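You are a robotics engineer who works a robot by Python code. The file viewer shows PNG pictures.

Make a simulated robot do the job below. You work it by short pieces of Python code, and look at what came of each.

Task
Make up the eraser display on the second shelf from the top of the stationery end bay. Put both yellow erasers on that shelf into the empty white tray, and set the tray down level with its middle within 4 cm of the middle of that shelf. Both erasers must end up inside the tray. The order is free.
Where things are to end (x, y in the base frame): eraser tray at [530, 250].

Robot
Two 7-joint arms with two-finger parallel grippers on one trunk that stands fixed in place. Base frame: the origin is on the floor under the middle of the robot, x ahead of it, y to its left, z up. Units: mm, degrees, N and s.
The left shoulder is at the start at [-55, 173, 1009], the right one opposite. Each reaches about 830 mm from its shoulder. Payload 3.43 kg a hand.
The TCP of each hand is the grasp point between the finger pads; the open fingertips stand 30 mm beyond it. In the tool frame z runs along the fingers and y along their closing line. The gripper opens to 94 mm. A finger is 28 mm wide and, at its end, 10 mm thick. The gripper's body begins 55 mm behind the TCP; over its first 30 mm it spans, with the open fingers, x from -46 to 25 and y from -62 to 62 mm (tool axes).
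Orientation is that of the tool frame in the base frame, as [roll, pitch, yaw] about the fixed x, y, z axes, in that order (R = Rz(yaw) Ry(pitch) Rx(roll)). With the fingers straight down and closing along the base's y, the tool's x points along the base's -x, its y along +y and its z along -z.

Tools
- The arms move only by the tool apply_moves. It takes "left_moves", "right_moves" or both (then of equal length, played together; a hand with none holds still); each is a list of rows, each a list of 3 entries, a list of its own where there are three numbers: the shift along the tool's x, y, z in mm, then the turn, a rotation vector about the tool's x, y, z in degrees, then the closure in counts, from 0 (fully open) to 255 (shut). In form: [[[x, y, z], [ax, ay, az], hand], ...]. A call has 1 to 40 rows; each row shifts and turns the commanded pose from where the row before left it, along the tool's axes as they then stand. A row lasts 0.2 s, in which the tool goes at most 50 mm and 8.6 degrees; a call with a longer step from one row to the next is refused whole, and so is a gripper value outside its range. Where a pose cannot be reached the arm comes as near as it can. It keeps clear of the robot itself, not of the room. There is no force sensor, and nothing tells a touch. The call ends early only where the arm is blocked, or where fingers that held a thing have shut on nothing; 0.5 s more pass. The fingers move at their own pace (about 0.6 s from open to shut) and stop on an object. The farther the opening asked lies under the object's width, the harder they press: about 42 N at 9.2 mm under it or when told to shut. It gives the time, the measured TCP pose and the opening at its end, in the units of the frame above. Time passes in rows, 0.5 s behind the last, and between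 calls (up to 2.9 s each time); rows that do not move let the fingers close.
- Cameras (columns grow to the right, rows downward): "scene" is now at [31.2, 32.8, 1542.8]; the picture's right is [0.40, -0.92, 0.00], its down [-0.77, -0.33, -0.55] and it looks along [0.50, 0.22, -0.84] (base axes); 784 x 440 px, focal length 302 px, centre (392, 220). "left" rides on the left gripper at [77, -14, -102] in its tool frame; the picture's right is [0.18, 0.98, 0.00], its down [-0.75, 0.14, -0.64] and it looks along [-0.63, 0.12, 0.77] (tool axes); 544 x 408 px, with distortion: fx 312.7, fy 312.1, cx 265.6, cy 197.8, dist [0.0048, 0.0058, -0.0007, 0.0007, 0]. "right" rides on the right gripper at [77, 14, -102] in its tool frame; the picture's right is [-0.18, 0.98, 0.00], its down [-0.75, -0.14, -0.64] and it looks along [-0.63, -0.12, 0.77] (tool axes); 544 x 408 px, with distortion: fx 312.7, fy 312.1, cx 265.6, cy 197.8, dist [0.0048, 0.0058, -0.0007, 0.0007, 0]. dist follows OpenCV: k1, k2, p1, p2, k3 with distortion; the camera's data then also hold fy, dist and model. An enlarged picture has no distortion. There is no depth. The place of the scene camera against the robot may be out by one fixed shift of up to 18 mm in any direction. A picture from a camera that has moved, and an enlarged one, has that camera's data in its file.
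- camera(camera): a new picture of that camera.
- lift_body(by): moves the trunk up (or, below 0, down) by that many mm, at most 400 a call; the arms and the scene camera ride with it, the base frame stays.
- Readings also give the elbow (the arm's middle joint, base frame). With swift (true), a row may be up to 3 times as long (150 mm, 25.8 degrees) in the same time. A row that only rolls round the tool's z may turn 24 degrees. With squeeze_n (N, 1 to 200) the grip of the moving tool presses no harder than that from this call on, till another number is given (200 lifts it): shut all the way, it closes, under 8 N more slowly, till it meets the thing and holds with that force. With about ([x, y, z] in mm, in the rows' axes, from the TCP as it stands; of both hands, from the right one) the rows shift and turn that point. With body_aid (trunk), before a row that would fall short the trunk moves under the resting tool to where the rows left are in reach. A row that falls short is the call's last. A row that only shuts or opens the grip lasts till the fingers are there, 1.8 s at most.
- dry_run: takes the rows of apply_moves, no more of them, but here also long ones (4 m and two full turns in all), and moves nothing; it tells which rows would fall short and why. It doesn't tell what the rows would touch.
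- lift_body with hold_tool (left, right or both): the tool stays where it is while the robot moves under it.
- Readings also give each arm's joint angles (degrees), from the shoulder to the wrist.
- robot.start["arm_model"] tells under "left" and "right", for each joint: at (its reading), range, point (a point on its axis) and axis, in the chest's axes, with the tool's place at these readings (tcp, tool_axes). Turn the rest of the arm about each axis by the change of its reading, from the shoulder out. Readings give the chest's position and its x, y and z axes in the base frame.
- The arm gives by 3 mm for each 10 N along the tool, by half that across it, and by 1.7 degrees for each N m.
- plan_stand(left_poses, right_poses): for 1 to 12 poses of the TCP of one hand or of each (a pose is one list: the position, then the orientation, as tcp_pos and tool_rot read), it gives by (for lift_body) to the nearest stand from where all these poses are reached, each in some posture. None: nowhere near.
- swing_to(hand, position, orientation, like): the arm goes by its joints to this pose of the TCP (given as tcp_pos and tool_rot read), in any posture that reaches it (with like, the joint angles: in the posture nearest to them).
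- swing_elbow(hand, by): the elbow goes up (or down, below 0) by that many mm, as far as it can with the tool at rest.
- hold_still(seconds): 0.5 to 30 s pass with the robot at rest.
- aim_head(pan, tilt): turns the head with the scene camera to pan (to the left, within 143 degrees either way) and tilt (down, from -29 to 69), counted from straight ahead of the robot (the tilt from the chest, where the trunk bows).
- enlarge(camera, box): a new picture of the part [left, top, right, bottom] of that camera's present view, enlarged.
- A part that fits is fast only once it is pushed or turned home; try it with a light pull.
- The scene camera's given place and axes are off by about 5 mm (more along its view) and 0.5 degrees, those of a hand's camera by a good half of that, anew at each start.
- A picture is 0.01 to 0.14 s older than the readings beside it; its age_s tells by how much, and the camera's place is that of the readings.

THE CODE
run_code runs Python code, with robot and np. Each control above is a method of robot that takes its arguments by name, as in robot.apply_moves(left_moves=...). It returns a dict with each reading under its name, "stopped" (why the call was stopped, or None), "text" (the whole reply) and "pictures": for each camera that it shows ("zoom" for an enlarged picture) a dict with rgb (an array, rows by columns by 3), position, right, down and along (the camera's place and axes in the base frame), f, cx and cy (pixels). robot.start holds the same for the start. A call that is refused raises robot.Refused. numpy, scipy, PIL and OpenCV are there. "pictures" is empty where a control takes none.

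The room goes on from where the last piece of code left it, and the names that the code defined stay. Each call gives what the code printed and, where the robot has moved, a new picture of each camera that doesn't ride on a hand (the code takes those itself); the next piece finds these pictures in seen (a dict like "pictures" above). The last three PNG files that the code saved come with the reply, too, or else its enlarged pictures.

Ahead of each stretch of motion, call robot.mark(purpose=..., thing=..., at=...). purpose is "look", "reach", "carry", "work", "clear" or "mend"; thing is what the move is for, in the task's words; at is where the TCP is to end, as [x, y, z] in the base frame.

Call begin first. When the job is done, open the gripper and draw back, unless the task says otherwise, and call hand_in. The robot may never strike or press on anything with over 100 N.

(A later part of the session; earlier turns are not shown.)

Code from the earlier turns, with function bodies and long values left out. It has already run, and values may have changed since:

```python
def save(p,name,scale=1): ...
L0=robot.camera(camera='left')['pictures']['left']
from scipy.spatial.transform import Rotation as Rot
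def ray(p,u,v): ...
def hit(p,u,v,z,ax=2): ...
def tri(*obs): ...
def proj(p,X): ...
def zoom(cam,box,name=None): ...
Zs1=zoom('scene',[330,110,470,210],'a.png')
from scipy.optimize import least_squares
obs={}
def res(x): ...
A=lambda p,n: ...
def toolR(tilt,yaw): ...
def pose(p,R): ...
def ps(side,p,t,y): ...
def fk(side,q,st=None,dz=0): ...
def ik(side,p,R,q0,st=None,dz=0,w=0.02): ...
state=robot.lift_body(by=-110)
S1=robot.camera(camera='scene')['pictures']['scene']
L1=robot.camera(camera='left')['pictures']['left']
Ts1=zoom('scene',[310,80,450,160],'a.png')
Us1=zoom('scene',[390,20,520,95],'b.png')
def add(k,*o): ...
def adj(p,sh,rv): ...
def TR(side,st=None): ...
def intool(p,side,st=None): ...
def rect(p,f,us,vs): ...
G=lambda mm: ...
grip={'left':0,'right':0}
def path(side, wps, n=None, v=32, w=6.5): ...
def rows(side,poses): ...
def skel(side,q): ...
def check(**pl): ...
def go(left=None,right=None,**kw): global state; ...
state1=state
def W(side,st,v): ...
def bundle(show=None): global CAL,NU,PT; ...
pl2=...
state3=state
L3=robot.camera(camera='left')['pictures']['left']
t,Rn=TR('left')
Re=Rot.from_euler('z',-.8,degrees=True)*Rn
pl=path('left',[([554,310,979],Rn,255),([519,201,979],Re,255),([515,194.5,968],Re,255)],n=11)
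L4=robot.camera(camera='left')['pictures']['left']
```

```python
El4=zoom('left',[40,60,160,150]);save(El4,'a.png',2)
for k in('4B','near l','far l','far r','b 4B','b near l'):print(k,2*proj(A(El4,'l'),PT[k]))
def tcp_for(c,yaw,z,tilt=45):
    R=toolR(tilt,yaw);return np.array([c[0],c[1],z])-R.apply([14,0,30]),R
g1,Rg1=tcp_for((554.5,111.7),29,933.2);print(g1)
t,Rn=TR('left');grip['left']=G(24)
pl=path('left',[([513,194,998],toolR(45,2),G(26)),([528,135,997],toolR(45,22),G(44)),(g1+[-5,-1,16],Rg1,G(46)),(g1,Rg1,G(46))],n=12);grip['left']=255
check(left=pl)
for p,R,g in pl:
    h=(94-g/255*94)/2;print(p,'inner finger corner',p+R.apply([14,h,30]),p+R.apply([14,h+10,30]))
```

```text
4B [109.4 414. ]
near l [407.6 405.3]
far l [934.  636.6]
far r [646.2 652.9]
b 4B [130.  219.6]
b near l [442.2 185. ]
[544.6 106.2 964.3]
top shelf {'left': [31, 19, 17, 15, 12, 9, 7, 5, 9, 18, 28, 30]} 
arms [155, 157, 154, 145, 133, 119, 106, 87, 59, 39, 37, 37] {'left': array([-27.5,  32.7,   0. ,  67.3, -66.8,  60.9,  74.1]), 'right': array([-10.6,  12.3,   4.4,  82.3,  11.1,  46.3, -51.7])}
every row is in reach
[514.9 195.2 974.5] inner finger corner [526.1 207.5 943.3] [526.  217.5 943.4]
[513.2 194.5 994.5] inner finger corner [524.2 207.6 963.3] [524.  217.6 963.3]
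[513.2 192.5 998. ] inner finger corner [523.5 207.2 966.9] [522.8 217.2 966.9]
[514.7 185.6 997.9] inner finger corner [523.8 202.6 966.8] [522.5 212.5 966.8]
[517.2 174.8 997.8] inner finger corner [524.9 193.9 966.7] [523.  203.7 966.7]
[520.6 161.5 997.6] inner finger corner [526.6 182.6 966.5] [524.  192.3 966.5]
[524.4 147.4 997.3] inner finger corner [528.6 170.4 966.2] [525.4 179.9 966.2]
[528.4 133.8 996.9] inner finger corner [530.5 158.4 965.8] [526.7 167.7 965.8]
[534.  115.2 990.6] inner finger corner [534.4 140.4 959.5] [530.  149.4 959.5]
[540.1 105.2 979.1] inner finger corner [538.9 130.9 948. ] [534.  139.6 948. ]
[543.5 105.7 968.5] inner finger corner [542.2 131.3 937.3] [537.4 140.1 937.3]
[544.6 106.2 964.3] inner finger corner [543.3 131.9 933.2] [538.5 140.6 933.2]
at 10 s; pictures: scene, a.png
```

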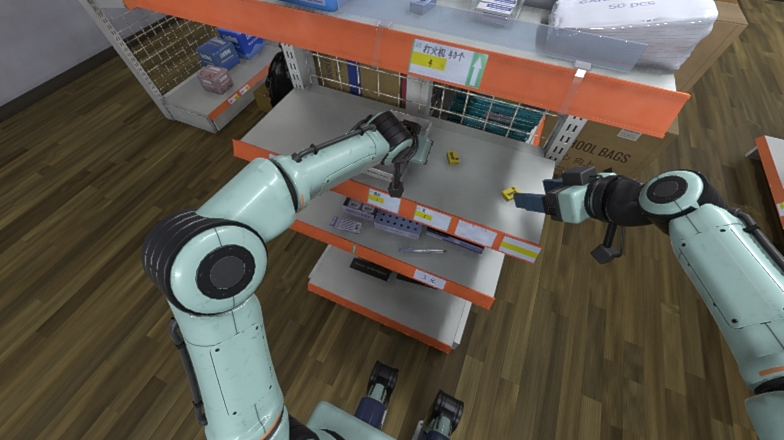

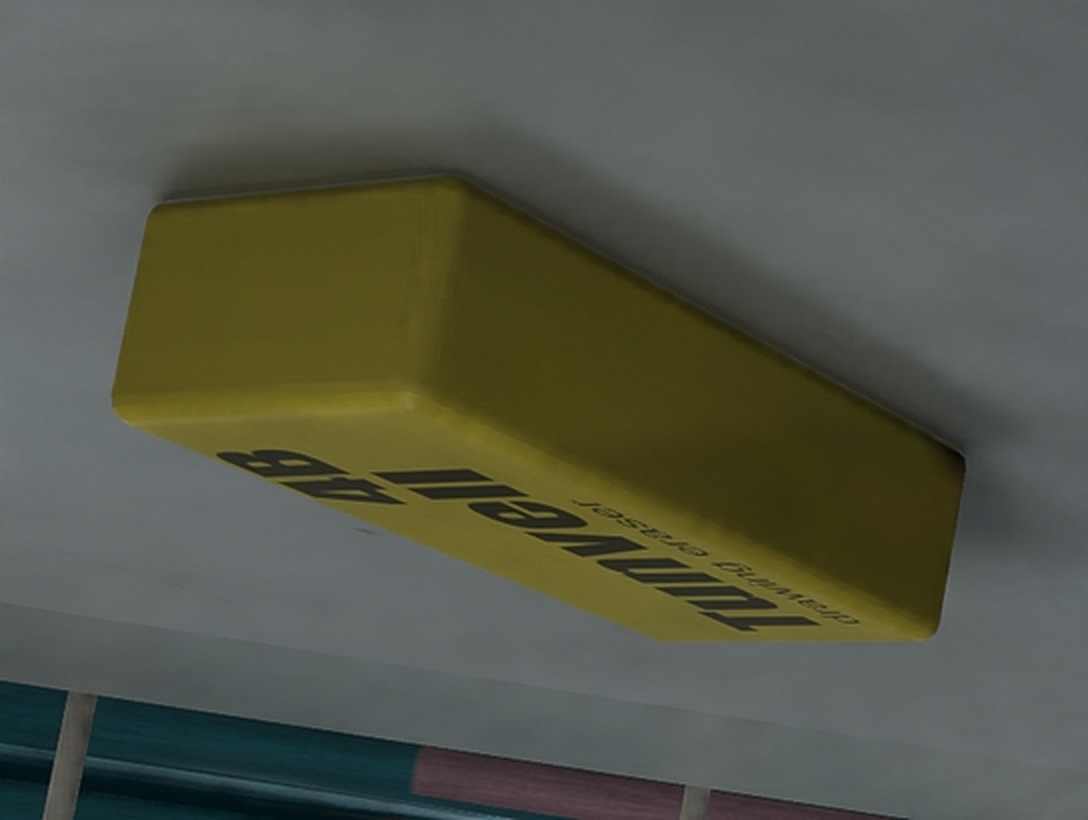

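```python
t,Rn=TR('left')
robot.mark(purpose='clear',thing='eraser tray',at=[float(a) for a in t])
go(left=[(t,Rn,G(24))])
pl=path('left',[([513,194,997],toolR(47,2),G(26)),([524,152,996],toolR(48,16),G(42)),(g1+[-5,1,16],toolR(46,28),G(46)),(g1,Rg1,G(46))],n=11,w=9,v=25)
robot.mark(purpose='reach',thing='yellow eraser',at=[float(a) for a in g1])
go(left=pl);state5=state
L5=robot.camera(camera='left')['pictures']['left'];El5=zoom('left',[170,40,390,205]);save(El5,'a.png',1.5)
save(zoom('right',[280,80,440,200]),'b.png',1.5)
```

```text
None clock: 10.6
left_tcp_pos: [513.8, 194.3, 966.4]
left_tool_rot: [179.8, 44.7, 179.6]
left_finger_gap: 24.3
left_joint angles: [-6.1, 13.5, 6.5, 87.5, -46.0, 31.8, 30.1]
left_elbow: [84.8, 262.9, 1166.8]
right_tcp_pos: [459.8, -77.7, 1008.5]
right_tool_rot: [179.9, 45.1, -129.1]
right_finger_gap: 61.4
right_joint angles: [-10.6, 12.3, 4.4, 82.3, 11.1, 46.3, -51.7]
right_elbow: [77.4, -259.4, 1173.5]
left joints allow a turn about the tool's z of: [210.0, -220.0]
trunk travel left (down, up): [-175.0, 160.0]
chest position: [-107.5, 0.0, 905.4]
chest axes: [[0.9816, 0.0, -0.1909], [0.0, 1.0, 0.0], [0.1909, 0.0, 0.9816]]
head pan, tilt: [23.6, 56.7]
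None clock: 13.2
left_tcp_pos: [546.7, 107.4, 964.8]
left_tool_rot: [-179.9, 45.2, -150.8]
left_finger_gap: 46.0
left_joint angles: [-25.3, 33.1, 3.4, 66.6, -68.8, 61.9, 74.4]
left_elbow: [151.8, 175.9, 1125.8]
right_tcp_pos: [459.9, -77.7, 1008.5]
right_tool_rot: [179.9, 45.1, -129.1]
right_finger_gap: 61.4
right_joint angles: [-10.6, 12.3, 4.4, 82.4, 11.2, 46.2, -51.8]
right_elbow: [77.4, -259.4, 1173.5]
left joints allow a turn about the tool's z of: [240.0, -100.0]
trunk travel left (down, up): [-175.0, 160.0]
chest position: [-107.4, 0.0, 905.8]
chest axes: [[0.9816, 0.0, -0.1908], [0.0, 1.0, -0.0001], [0.1908, 0.0, 0.9816]]
head pan, tilt: [23.6, 56.7]
at 13 s; pictures: scene, a.png, b.png
```

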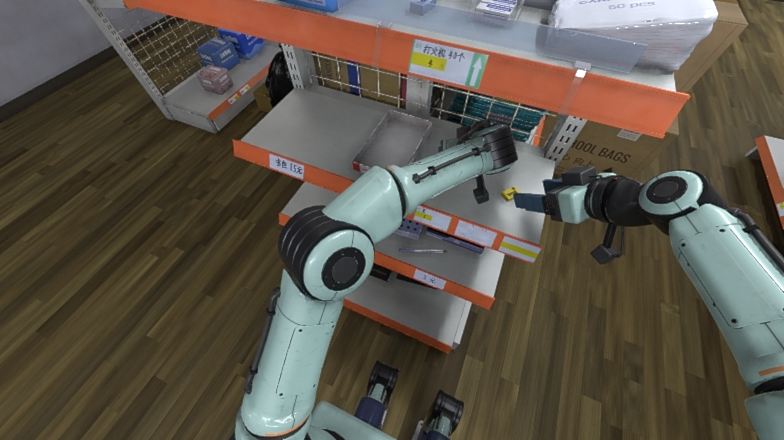

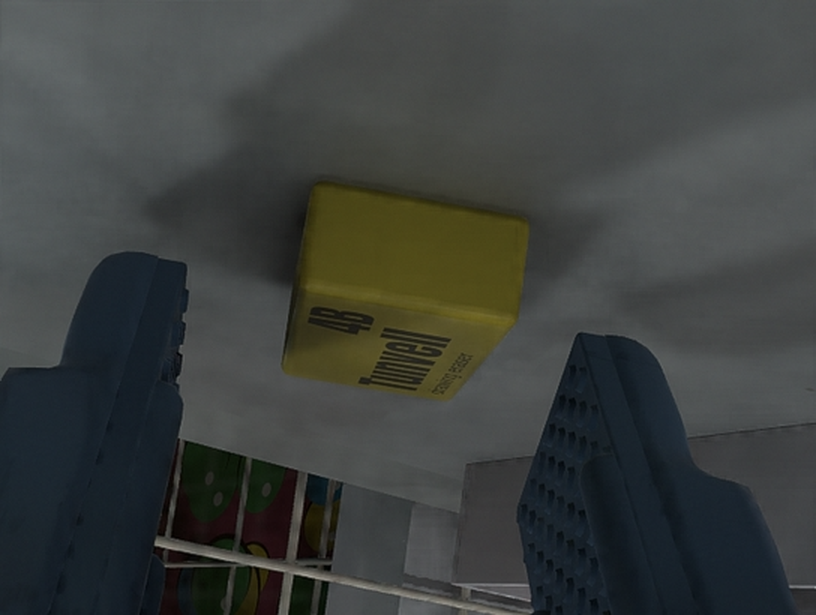

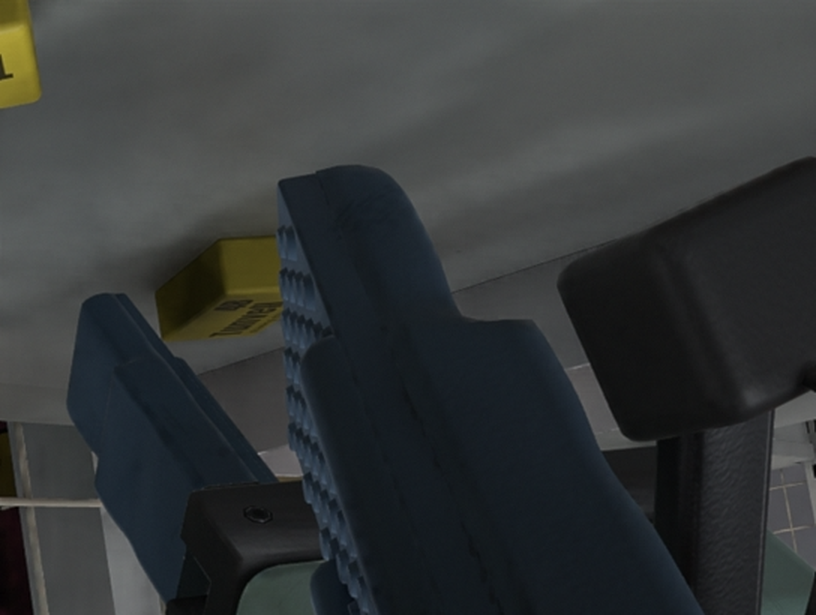

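```python
t,Rn=TR('left');t2=t+[-1,-.5,-1.5]
go(left=[(t2,Rn,G(34)),(t2,Rn,255)],squeeze_n=18);state6=state
El6=zoom('left',[170,40,390,205]);save(El6,'a.png',1.5)
Ts6=zoom('scene',[320,90,500,190],'b.png')
t,Rn=TR('left');zp=t[2]
pl=path('left',[([538,112,990],toolR(47,27),255),([531,155,999],toolR(48,17),255),([540,235,998],toolR(47,3),255),([548,252,980],toolR(45,0),255),([549,252,zp+2.5],toolR(45,0),255)],n=13,w=8,v=25)
check(left=pl)
```

```text
None clock: 14.9
left_tcp_pos: [544.6, 106.8, 962.7]
left_tool_rot: [-179.9, 45.2, -150.9]
left_finger_gap: 22.3
left_joint angles: [-25.4, 32.9, 3.3, 67.2, -68.9, 61.7, 74.8]
left_elbow: [153.2, 177.6, 1127.8]
right_tcp_pos: [459.9, -77.7, 1008.5]
right_tool_rot: [179.9, 45.1, -129.1]
right_finger_gap: 61.4
right_joint angles: [-10.6, 12.3, 4.4, 82.4, 11.2, 46.2, -51.8]
right_elbow: [77.4, -259.4, 1173.5]
left joints allow a turn about the tool's z of: [250.0, -100.0]
trunk travel left (down, up): [-175.0, 160.0]
chest position: [-107.4, 0.0, 905.8]
chest axes: [[0.9816, 0.0, -0.1908], [0.0, 1.0, 0.0], [0.1908, 0.0, 0.9816]]
head pan, tilt: [23.6, 56.7]
top shelf {'left': [28, 16, 12, 11, 12, 12, 12, 12, 11, 11, 18, 27, 30]} 
arms [39, 47, 63, 91, 115, 133, 153, 172, 190, 207, 217, 216, 216] {'left': array([  6.5,  18.6,  14.1,  76.3, -37. ,  33.3,  15.3]), 'right': array([-10.6,  12.3,   4.4,  82.4,  11.2,  46.2, -51.8])}
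every row is in reach
at 15 s; pictures: scene, a.png, b.png
```

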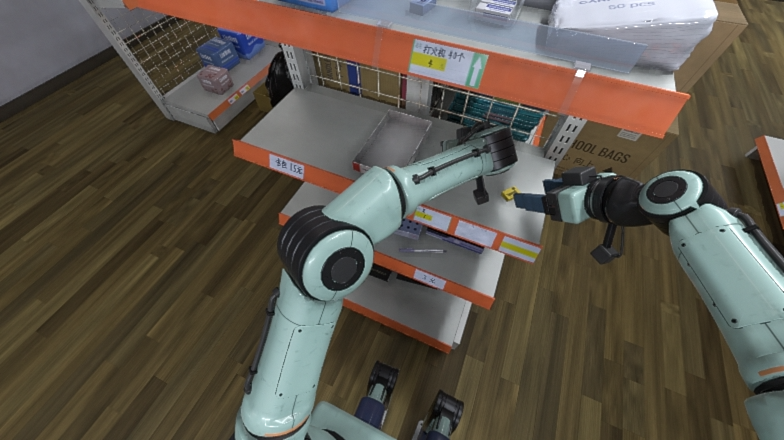

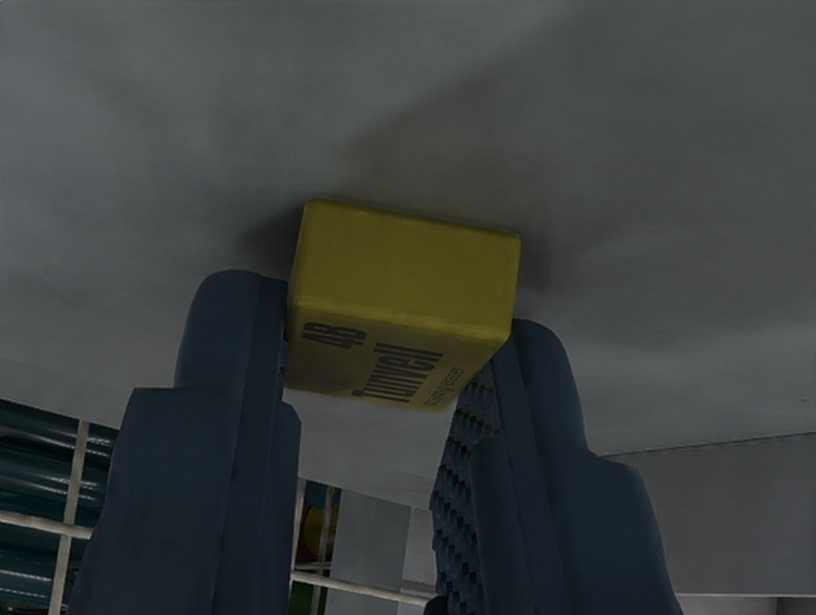

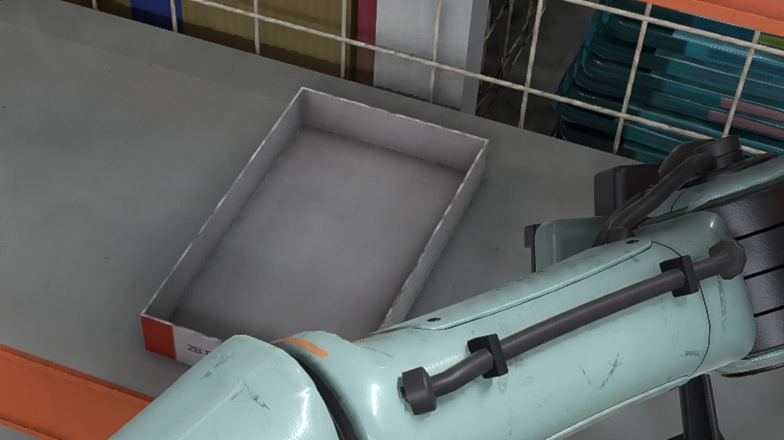

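```python
cs=[hit(A(Ts6,'s'),*q,956.3) for q in[(141,314),(303,88),(489,140)]];print(cs,'middle',(cs[0]+cs[2])/2)
robot.mark(purpose='carry',thing='yellow eraser',at=[549,252,float(zp+2.5)])
go(left=pl);state7=state
El7=zoom('left',[170,40,390,205]);save(El7,'a.png',1.5)
zoom('scene',[320,90,500,190],'b.png');
```

```text
[array([434. , 307.9, 956.3]), array([631.9, 306. , 956.3]), array([631.7, 191.8, 956.3])] middle [532.9 249.8 956.3]
stopped in row 8 (left hand): the held thing left the tool; the commanded pose is now the measured one clock: 17.2
left_tcp_pos: [533.4, 197.9, 999.1]
left_tool_rot: [179.8, 47.4, -170.5]
left_finger_gap: 0.0
left_joint angles: [-10.2, 16.4, 6.6, 80.1, -56.9, 40.1, 45.6]
left_elbow: [98.7, 251.6, 1159.4]
right_tcp_pos: [459.9, -77.7, 1008.5]
right_tool_rot: [179.9, 45.1, -129.1]
right_finger_gap: 61.4
right_joint angles: [-10.6, 12.3, 4.4, 82.4, 11.1, 46.2, -51.7]
right_elbow: [77.4, -259.4, 1173.5]
left joints allow a turn about the tool's z of: [220.0, -130.0]
trunk travel left (down, up): [-175.0, 160.0]
chest position: [-107.4, 0.0, 905.8]
chest axes: [[0.9816, 0.0, -0.1908], [0.0, 1.0, 0.0], [0.1908, 0.0, 0.9816]]
head pan, tilt: [23.6, 56.7]
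stopped in row 8 (left hand): the held thing left the tool; the commanded pose is now the measured one
at 17 s; pictures: scene, a.png, b.png
```

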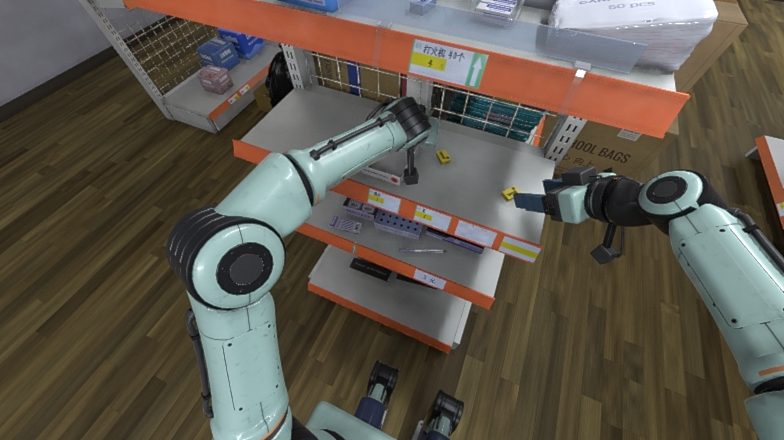

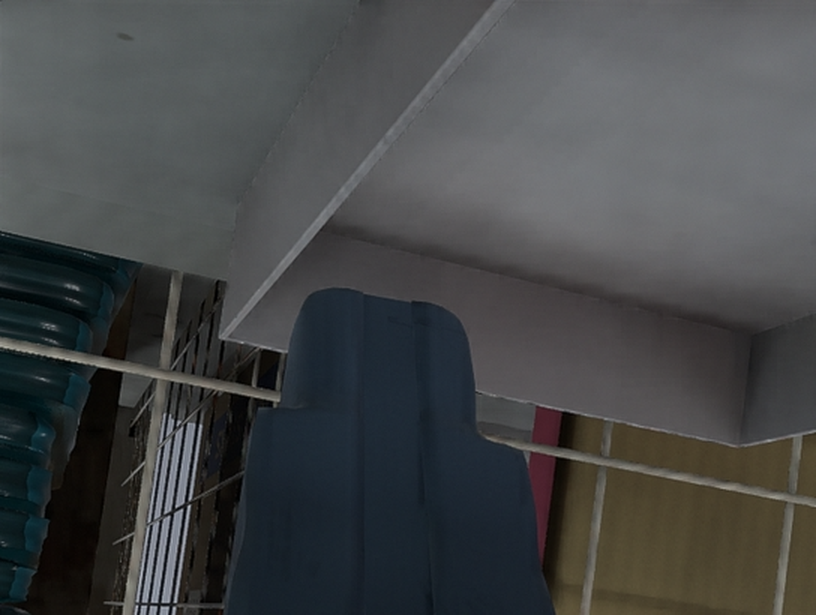

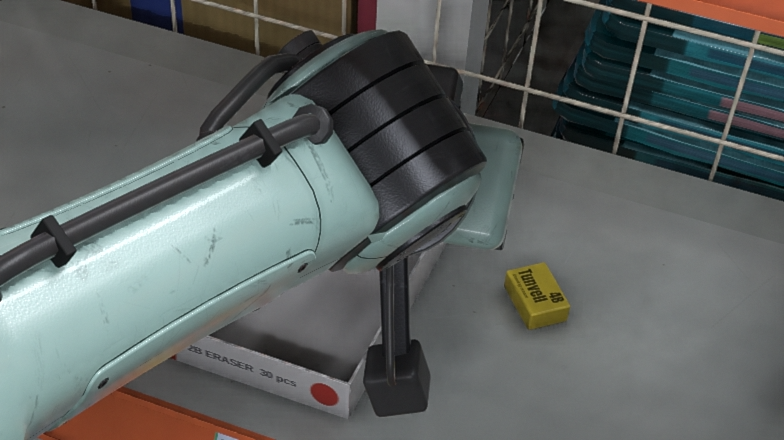

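```python
Es7=zoom('scene',[414,140,474,174],'a.png')
L7=robot.camera(camera='left')['pictures']['left'];save(L7,'b.png',2)
Er7=zoom('right',[280,80,440,200]);save(Er7,'c.png',1.5)
```

```text
at 17 s; pictures: a.png, b.png, c.png
```

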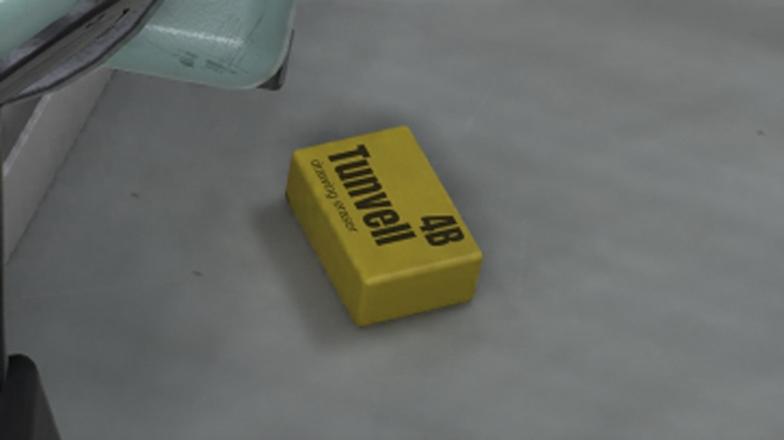

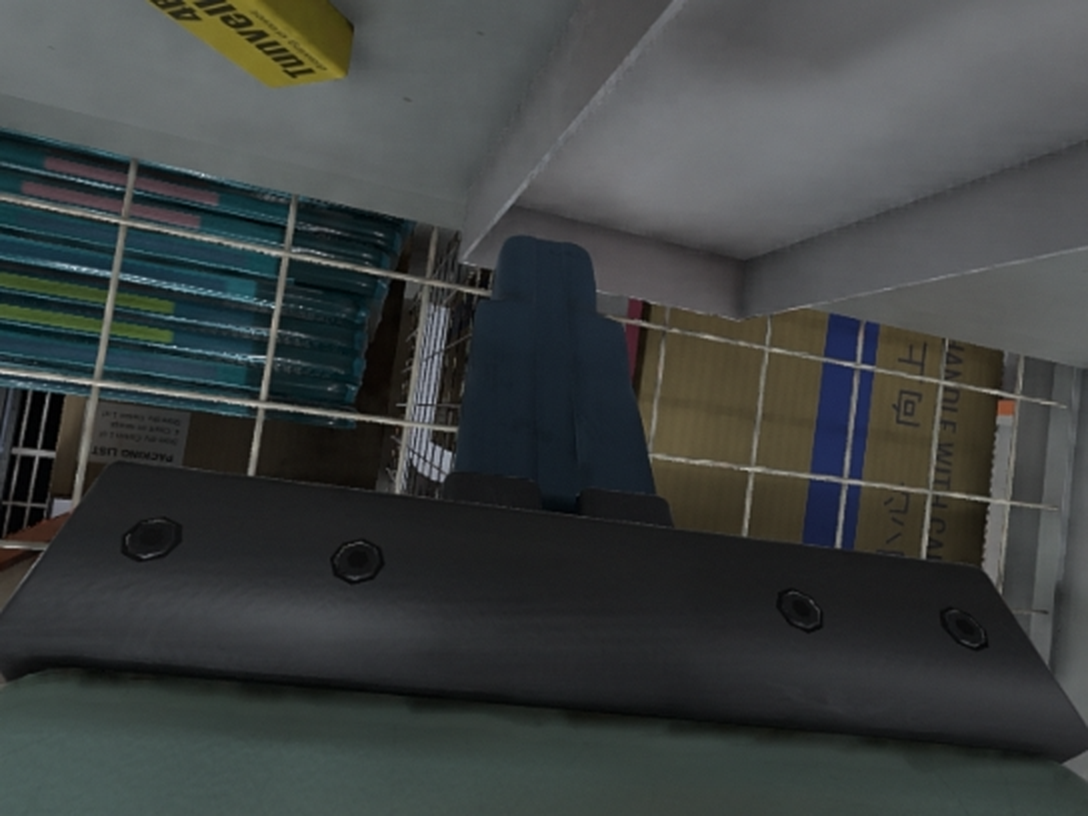

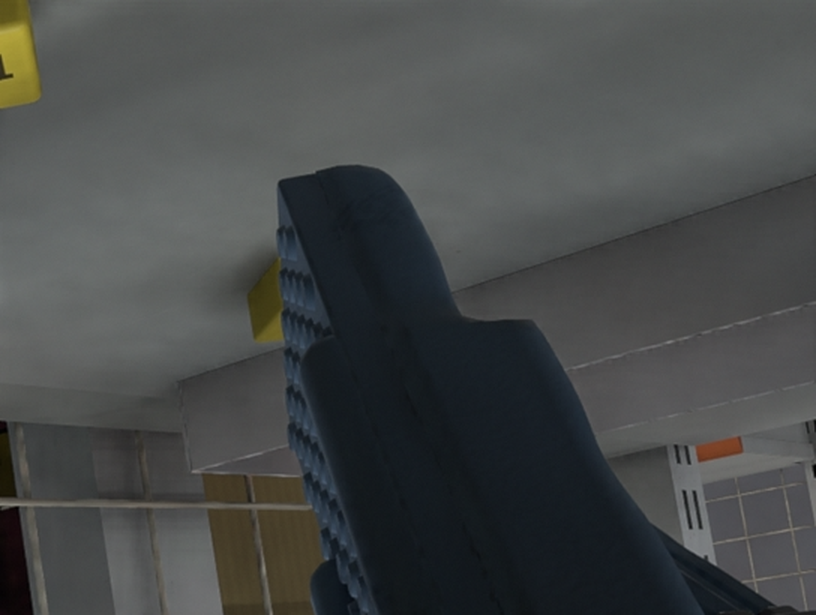

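```python
cs=np.array([hit(A(Es7,'s'),*q,941.3) for q in[(483,254),(364,282),(293,151),(409,125)]]);c1=cs.mean(0);d=cs[2]-cs[1]+cs[3]-cs[0];y1=np.degrees(np.arctan2(d[1],d[0]))
print(cs,c1,y1,[hit(A(L7,'l'),*q,941.3) for q in[(173,38.5),(135,44)]])
for tl in(30,33):
    g1,Rg1=tcp_for(c1,y1,930.8,tl);print(g1)
    pl=path('left',[([530,150,997],toolR(47,26),G(40)),(g1+[-8,-4,16],toolR(40,y1-1),G(44)),(g1,Rg1,G(44))],n=11,w=7,v=25)
    check(left=pl);print([ (p+R.apply([0,0,-205])).round().tolist() for p,R,g in pl])
```

```text
[[542.4 113.3 941.3]
 [527.5 130.4 941.3]
 [553.2 152.3 941.3]
 [567.9 135.3 941.3]] [547.7 132.8 941.3] 40.57547810154215 [array([557. , 153.8, 941.3]), array([571.9, 136.8, 941.3])]
[545.6 131.  963.8]
top shelf {'left': [12, 11, 10, 9, 6, 5, 8, 10, 11, 12, 13]} 
arms [152, 136, 118, 97, 80, 62, 47, 41, 44, 47, 49] {'left': array([-21.7,  42.9,   6.6,  40.4, -53.9,  81. ,  63.2]), 'right': array([-10.6,  12.3,   4.4,  82.4,  11.1,  46.2, -51.7])}
every row is in reach
[[385.0, 163.0, 1138.0], [386.0, 138.0, 1138.0], [389.0, 113.0, 1138.0], [394.0, 91.0, 1137.0], [402.0, 73.0, 1139.0], [414.0, 58.0, 1139.0], [427.0, 47.0, 1138.0], [441.0, 46.0, 1138.0], [455.0, 54.0, 1141.0], [464.0, 62.0, 1141.0], [468.0, 64.0, 1141.0]]
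[544.3 129.8 963.6]
top shelf {'left': [12, 11, 10, 9, 7, 5, 6, 10, 12, 14, 16]} 
arms [152, 137, 122, 102, 85, 68, 53, 41, 41, 44, 45] {'left': array([-22.6,  40.6,   5.3,  46.3, -56.3,  77.7,  66.9]), 'right': array([-10.6,  12.3,   4.4,  82.4,  11.1,  46.2, -51.7])}
every row is in reach
[[385.0, 164.0, 1138.0], [386.0, 141.0, 1138.0], [388.0, 117.0, 1138.0], [392.0, 96.0, 1137.0], [399.0, 78.0, 1138.0], [409.0, 63.0, 1140.0], [420.0, 51.0, 1139.0], [432.0, 43.0, 1137.0], [446.0, 48.0, 1137.0], [456.0, 55.0, 1136.0], [459.0, 57.0, 1136.0]]
at 17 s; pictures: scene
```

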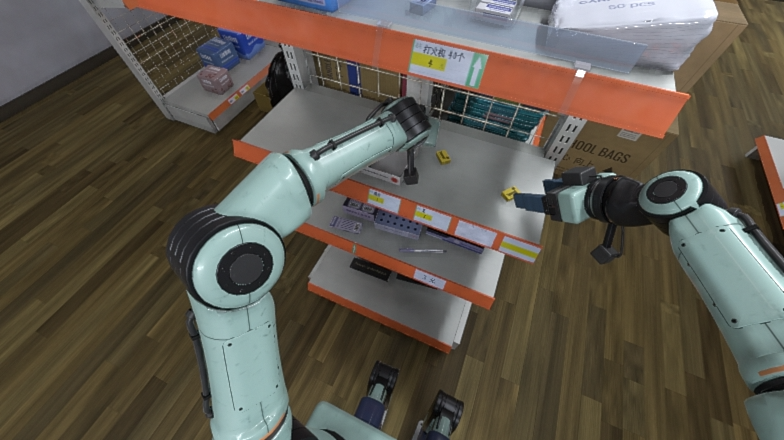

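```python
def inlink(p,side,st):
    t,T,P,ax=fk(side,st[side+'_joint angles'],st);a=P[5]-P[4];a/=np.linalg.norm(a);b=ax[5];M=np.array([a,b,np.cross(a,b)])
    q=dict(p);q['position']=M@(p['position']-P[5])
    for k in('right','down','along'):q[k]=M@p[k]
    return q,M
o=[(inlink(A(Ts6,'s'),'left',state6)[0],677,265),(inlink(A(Ts6,'s'),'left',state7)[0],256,130),(inlink(A(S1,'s'),'left',state1)[0],87,45),(inlink(A(S1,'s'),'left',state3)[0],305,99)]
print('clip 1',tri(*o))
o=[(inlink(A(Ts6,'s'),'left',state6)[0],484,345),(inlink(A(Ts6,'s'),'left',state7)[0],48,226),(inlink(A(S1,'s'),'left',state3)[0],271,125)]
print('clip 2',tri(*o))
print('rail low edge',[hit(A(Us1,'s'),300,369,x,0) for x in(374,385)],[hit(A(Zs1,'s'),400,131,x,0) for x in(374,385)])
```

```text
clip 1 (array([-68.2,  12.7,  31.9]), [0.9, 1.0, 1.0, 1.2])
clip 2 (array([-148.5,   13.2,   31.2]), [1.1, 1.1, 0.3])
rail low edge [array([ 374. ,  124. , 1222.8]), array([ 385. ,  126.7, 1215.8])] [array([ 374. ,  171.9, 1222.9]), array([ 385. ,  176.1, 1212.5])]
at 17 s; pictures: none, as the robot has not moved
```

```python
TOPZ=1222
c1=np.array([548.5,133.]);g1,Rg1=tcp_for(c1,y1,930.0,30)
pl=path('left',[([530,150,998],toolR(46,26),G(42)),(g1+[-7,-4,20],toolR(38,y1-1),G(44)),(g1,Rg1,G(44))],n=11,w=7,v=22)
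robot.mark(purpose='mend',thing='yellow eraser',at=[float(a) for a in g1])
go(left=pl);state8=state;print(g1)
El8=zoom('left',[170,40,390,205]);save(El8,'a.png',2)
Er8=zoom('right',[280,80,440,200]);save(Er8,'b.png',1.5)
```

```text
None clock: 20.0
left_tcp_pos: [546.6, 131.1, 963.7]
left_tool_rot: [179.9, 29.8, -139.6]
left_finger_gap: 42.4
left_joint angles: [-22.0, 43.4, 5.5, 39.3, -52.9, 81.0, 62.3]
left_elbow: [189.8, 155.0, 1082.9]
right_tcp_pos: [460.0, -77.7, 1008.5]
right_tool_rot: [179.9, 45.1, -129.1]
right_finger_gap: 61.4
right_joint angles: [-10.6, 12.3, 4.4, 82.4, 11.2, 46.2, -51.7]
right_elbow: [77.4, -259.4, 1173.5]
left joints allow a turn about the tool's z of: [230.0, -110.0]
trunk travel left (down, up): [-175.0, 160.0]
chest position: [-107.4, 0.0, 905.8]
chest axes: [[0.9816, 0.0, -0.1909], [0.0, 1.0, 0.0], [0.1909, 0.0, 0.9816]]
head pan, tilt: [23.6, 56.7]
[546.3 131.1 963. ]
at 20 s; pictures: scene, a.png, b.png
```

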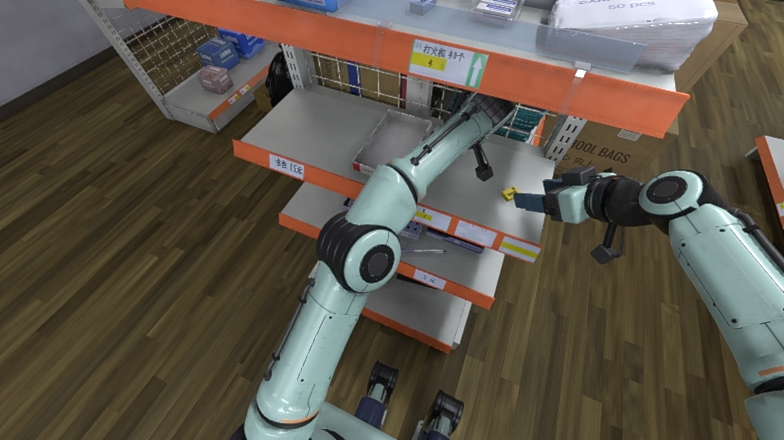

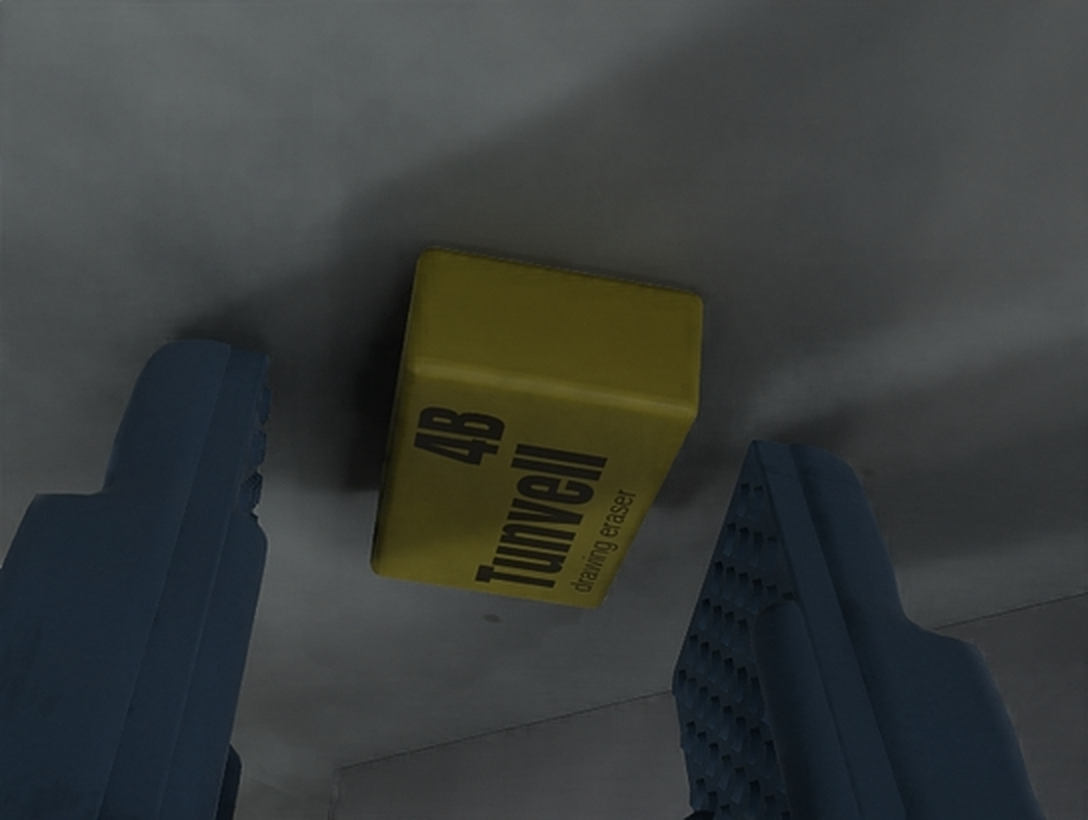

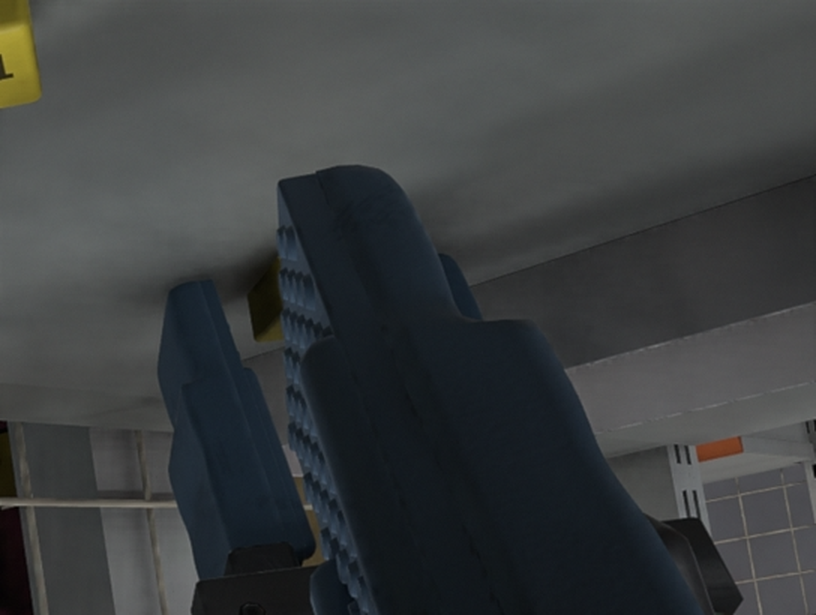

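```python
def fit_eraser(p,n,side,st,pts,tips,c0,yaw0,sc,dims=(34.3,22.8,10.8)):
    q=A(p,n);D=np.array(dims)
    def f(x):
        R=Rot.from_euler('z',x[3],degrees=True)
        return np.concatenate([proj(q,x[:3]+R.apply(np.array(k)*D*[.5,.5,1]))*sc-v for k,v in pts.items()])
    s=least_squares(f,[*c0,931,yaw0]);t,R=TR(side,st)
    print('eraser base',s.x,'res',np.abs(s.fun).max().round(1),'nominal corner',t+R.apply([14,0,30]))
    h=st[side+'_finger_gap']/2
    s2=least_squares(lambda x:np.concatenate([proj(q,x+R.apply([0,a*(h+.3),0]))*sc-v for a,v in zip((-1,1),tips)]),t);print('seen corner',s2.x,R.inv().apply(s2.x-t))
fit_eraser(El8,'l','left',state8,{(-1,-1,0):(421,247),(-1,1,0):(704,293),(-1,-1,1):(408,363),(-1,1,1):(699,413),(1,-1,1):(371,573),(1,1,1):(600,610)},[(268,356),(753,440)],c1,y1,2)
fit_eraser(El5,'l','left',state5,{(-1,-1,0):(313,181),(-1,1,0):(529,218),(-1,-1,1):(298,283),(-1,1,1):(519,319),(1,-1,1):(282,373),(1,1,1):(449,401)},[(187,263),(578,333)],(554,112),29,1.5)
fit_eraser(El6,'l','left',state6,{(-1,-1,0):(306,197),(-1,1,0):(521,233),(-1,-1,1):(292,299),(-1,1,1):(511,335),(1,1,1):(442,411)},[(288,281),(484,315)],(554,112),29,1.5)
```

```text
eraser base [548.9 134.2 931.9  41.2] res 3.1 nominal corner [548.7 132.9 930.7]
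seen corner [548.1 131.8 933.9] [13.4 -0.4 26.6]
eraser base [555.1 112.7 931.5  29.8] res 2.6 nominal corner [556.7 112.9 933.7]
seen corner [555.5 112.2 936.3] [13.1 -0.  27.2]
eraser base [555.7 112.8 930.9  29.1] res 2.3 nominal corner [554.6 112.3 931.6]
seen corner [552.9 111.  935.1] [13.  -0.3 26. ]
at 20 s; pictures: none, as the robot has not moved
```

```python
t,Rn=TR('left');t2=t+[0,.5,-1.5]
go(left=[(t2,Rn,G(32)),(t2,Rn,255)],squeeze_n=12);state9=state
El9=zoom('left',[170,40,390,205]);save(El9,'a.png',2)
t,Rn=TR('left');zp=t[2]
gp,Rp=tcp_for((557,250),5,0,30);gp[2]=zp+2.5
pl=path('left',[(t+[-5,-2,22],toolR(36,38),255),([536,150,1001],toolR(42,30),255),([542,232,1001],toolR(42,10),255),(gp+[-3,0,16],toolR(35,5),255),(gp,Rp,255)],n=11,w=8,v=28)
check(left=pl);print([ (p+R.apply([14,0,30])).round().tolist() for p,R,g in pl])
```

```text
None clock: 21.7
left_tcp_pos: [545.7, 131.3, 963.4]
left_tool_rot: [-180.0, 30.1, -139.4]
left_finger_gap: 22.4
left_joint angles: [-22.0, 43.0, 5.4, 40.3, -53.1, 80.6, 62.8]
left_elbow: [189.1, 157.8, 1085.5]
right_tcp_pos: [459.5, -76.6, 1009.2]
right_tool_rot: [179.9, 45.1, -129.1]
right_finger_gap: 61.4
right_joint angles: [-10.6, 12.3, 4.4, 82.4, 11.2, 46.2, -51.8]
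right_elbow: [77.4, -259.4, 1173.5]
left joints allow a turn about the tool's z of: [230.0, -110.0]
trunk travel left (down, up): [-175.0, 160.0]
chest position: [-107.9, 0.0, 905.8]
chest axes: [[0.9817, 0.0, -0.1903], [0.0, 1.0, 0.0], [0.1903, 0.0, 0.9817]]
head pan, tilt: [23.6, 56.7]
top shelf {'left': [18, 9, 3, 3, 3, 3, 3, 1, 9, 14, 17]} 
arms [48, 50, 71, 97, 129, 163, 186, 205, 218, 219, 219] {'left': array([  1.4,  29.7,  15. ,  52.5, -35.7,  61.5,  13.6]), 'right': array([-10.6,  12.3,   4.4,  82.4,  11.2,  46.2, -51.8])}
every row is in reach
[[547.0, 133.0, 938.0], [545.0, 134.0, 955.0], [544.0, 146.0, 967.0], [545.0, 162.0, 969.0], [546.0, 182.0, 969.0], [548.0, 205.0, 969.0], [550.0, 225.0, 969.0], [553.0, 241.0, 966.0], [557.0, 250.0, 949.0], [557.0, 250.0, 937.0], [557.0, 250.0, 933.0]]
at 22 s; pictures: scene, a.png
```

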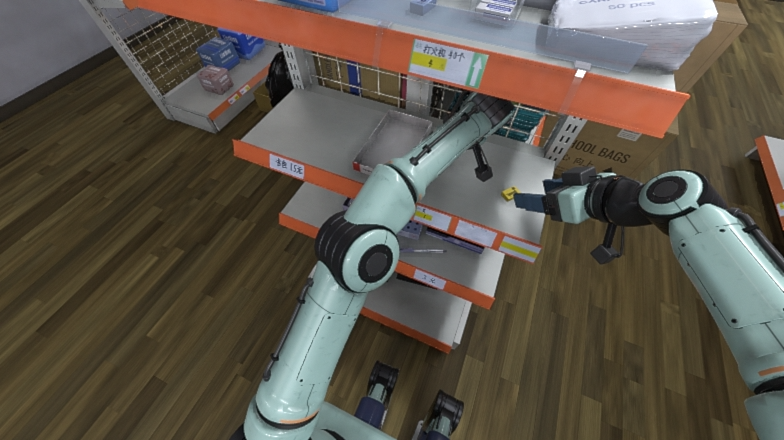

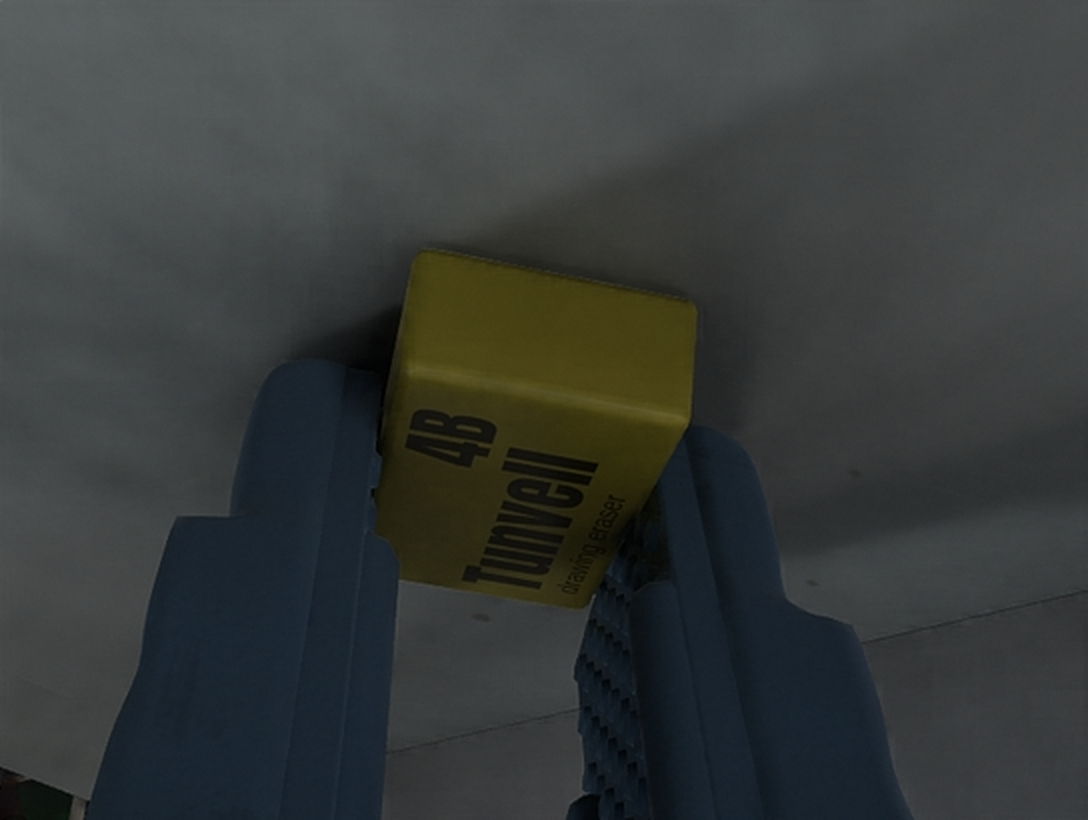

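```python
cmd={'left':np.array([546.3,131.6,961.5]),'right':np.array([459.9,-77.0,1008.3])}
def rows(side,poses):
    _,R=TR(side);p=cmd[side];out=[]
    for q,Q,g in poses:
        out.append([[float(a) for a in R.inv().apply(q-p)],[float(a) for a in np.degrees((R.inv()*Q).as_rotvec())],int(round(g))]);p,R=q,Q
    return out
def go(left=None,right=None,**kw):
    global state
    pl={s:v for s,v in(('left',left),('right',right)) if v}
    r=robot.apply_moves(**{s+'_moves':rows(s,pl[s]) for s in pl},**kw)
    for s in pl:
        grip[s]=int(round(pl[s][-1][2]));cmd[s]=np.array(r[s+'_tcp_pos'] if r['stopped'] else pl[s][-1][0],float)
    state=r;print(r['stopped'],r['clock'])
    for s in pl:print(s,'cmd',cmd[s],[r[s+k] for k in('_tcp_pos','_tool_rot','_finger_gap','_joint angles','_elbow')])
    return r
pl=path('left',[(t+[-5,-1,22],toolR(36,39),255)],n=3)
robot.mark(purpose='carry',thing='yellow eraser',at=[float(a) for a in gp])
go(left=pl);state10=state
El10=zoom('left',[170,40,390,205]);save(El10,'a.png',2)
```

```text
None 22.7
left cmd [540.7 130.3 985.4] [[541.1, 130.4, 984.0], [179.9, 36.0, -141.0], 22.4, [-24.7, 38.1, 3.4, 48.7, -57.5, 76.4, 66.6], [169.3, 161.7, 1106.2]]
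at 23 s; pictures: scene, a.png
```

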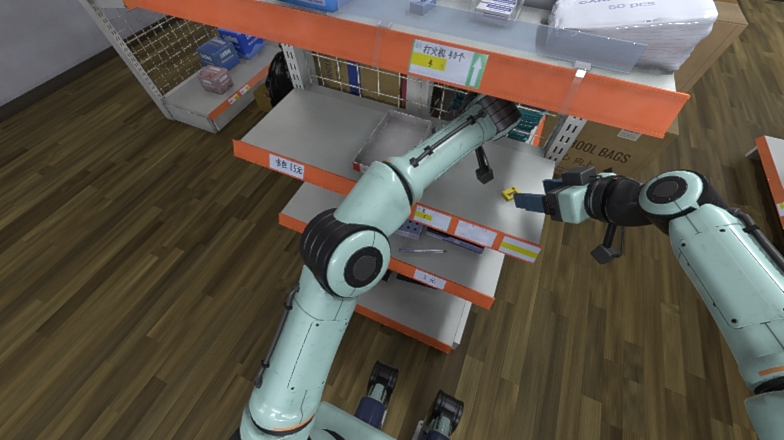

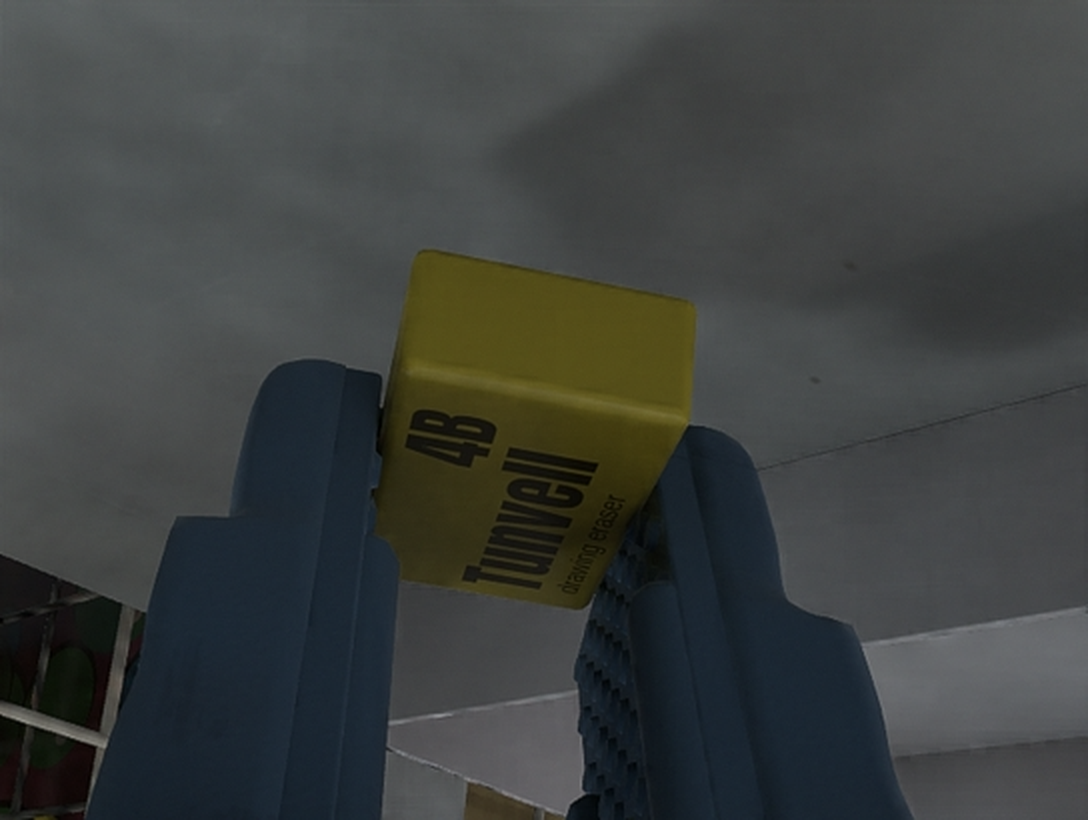

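```python
gp[2]=967.0
pl=path('left',[([536,150,1001],toolR(42,31),255),([542,232,1001],toolR(42,10),255),(gp+[-3,0,16],toolR(35,5),255),(gp,Rp,255)],n=10,w=8,v=28)
robot.mark(purpose='carry',thing='yellow eraser',at=[float(a) for a in gp])
go(left=pl);state11=state
El11=zoom('left',[120,10,440,250]);save(El11,'a.png',2)
Er11=zoom('right',[170,50,370,200]);save(Er11,'b.png',2)
```

```text
None 25.1
left cmd [554.1 249.7 967. ] [[554.1, 250.0, 966.4], [-180.0, 30.2, -174.9], 22.4, [0.4, 29.0, 13.0, 53.3, -34.3, 60.7, 13.3], [149.4, 257.1, 1111.7]]
at 25 s; pictures: scene, a.png, b.png
```

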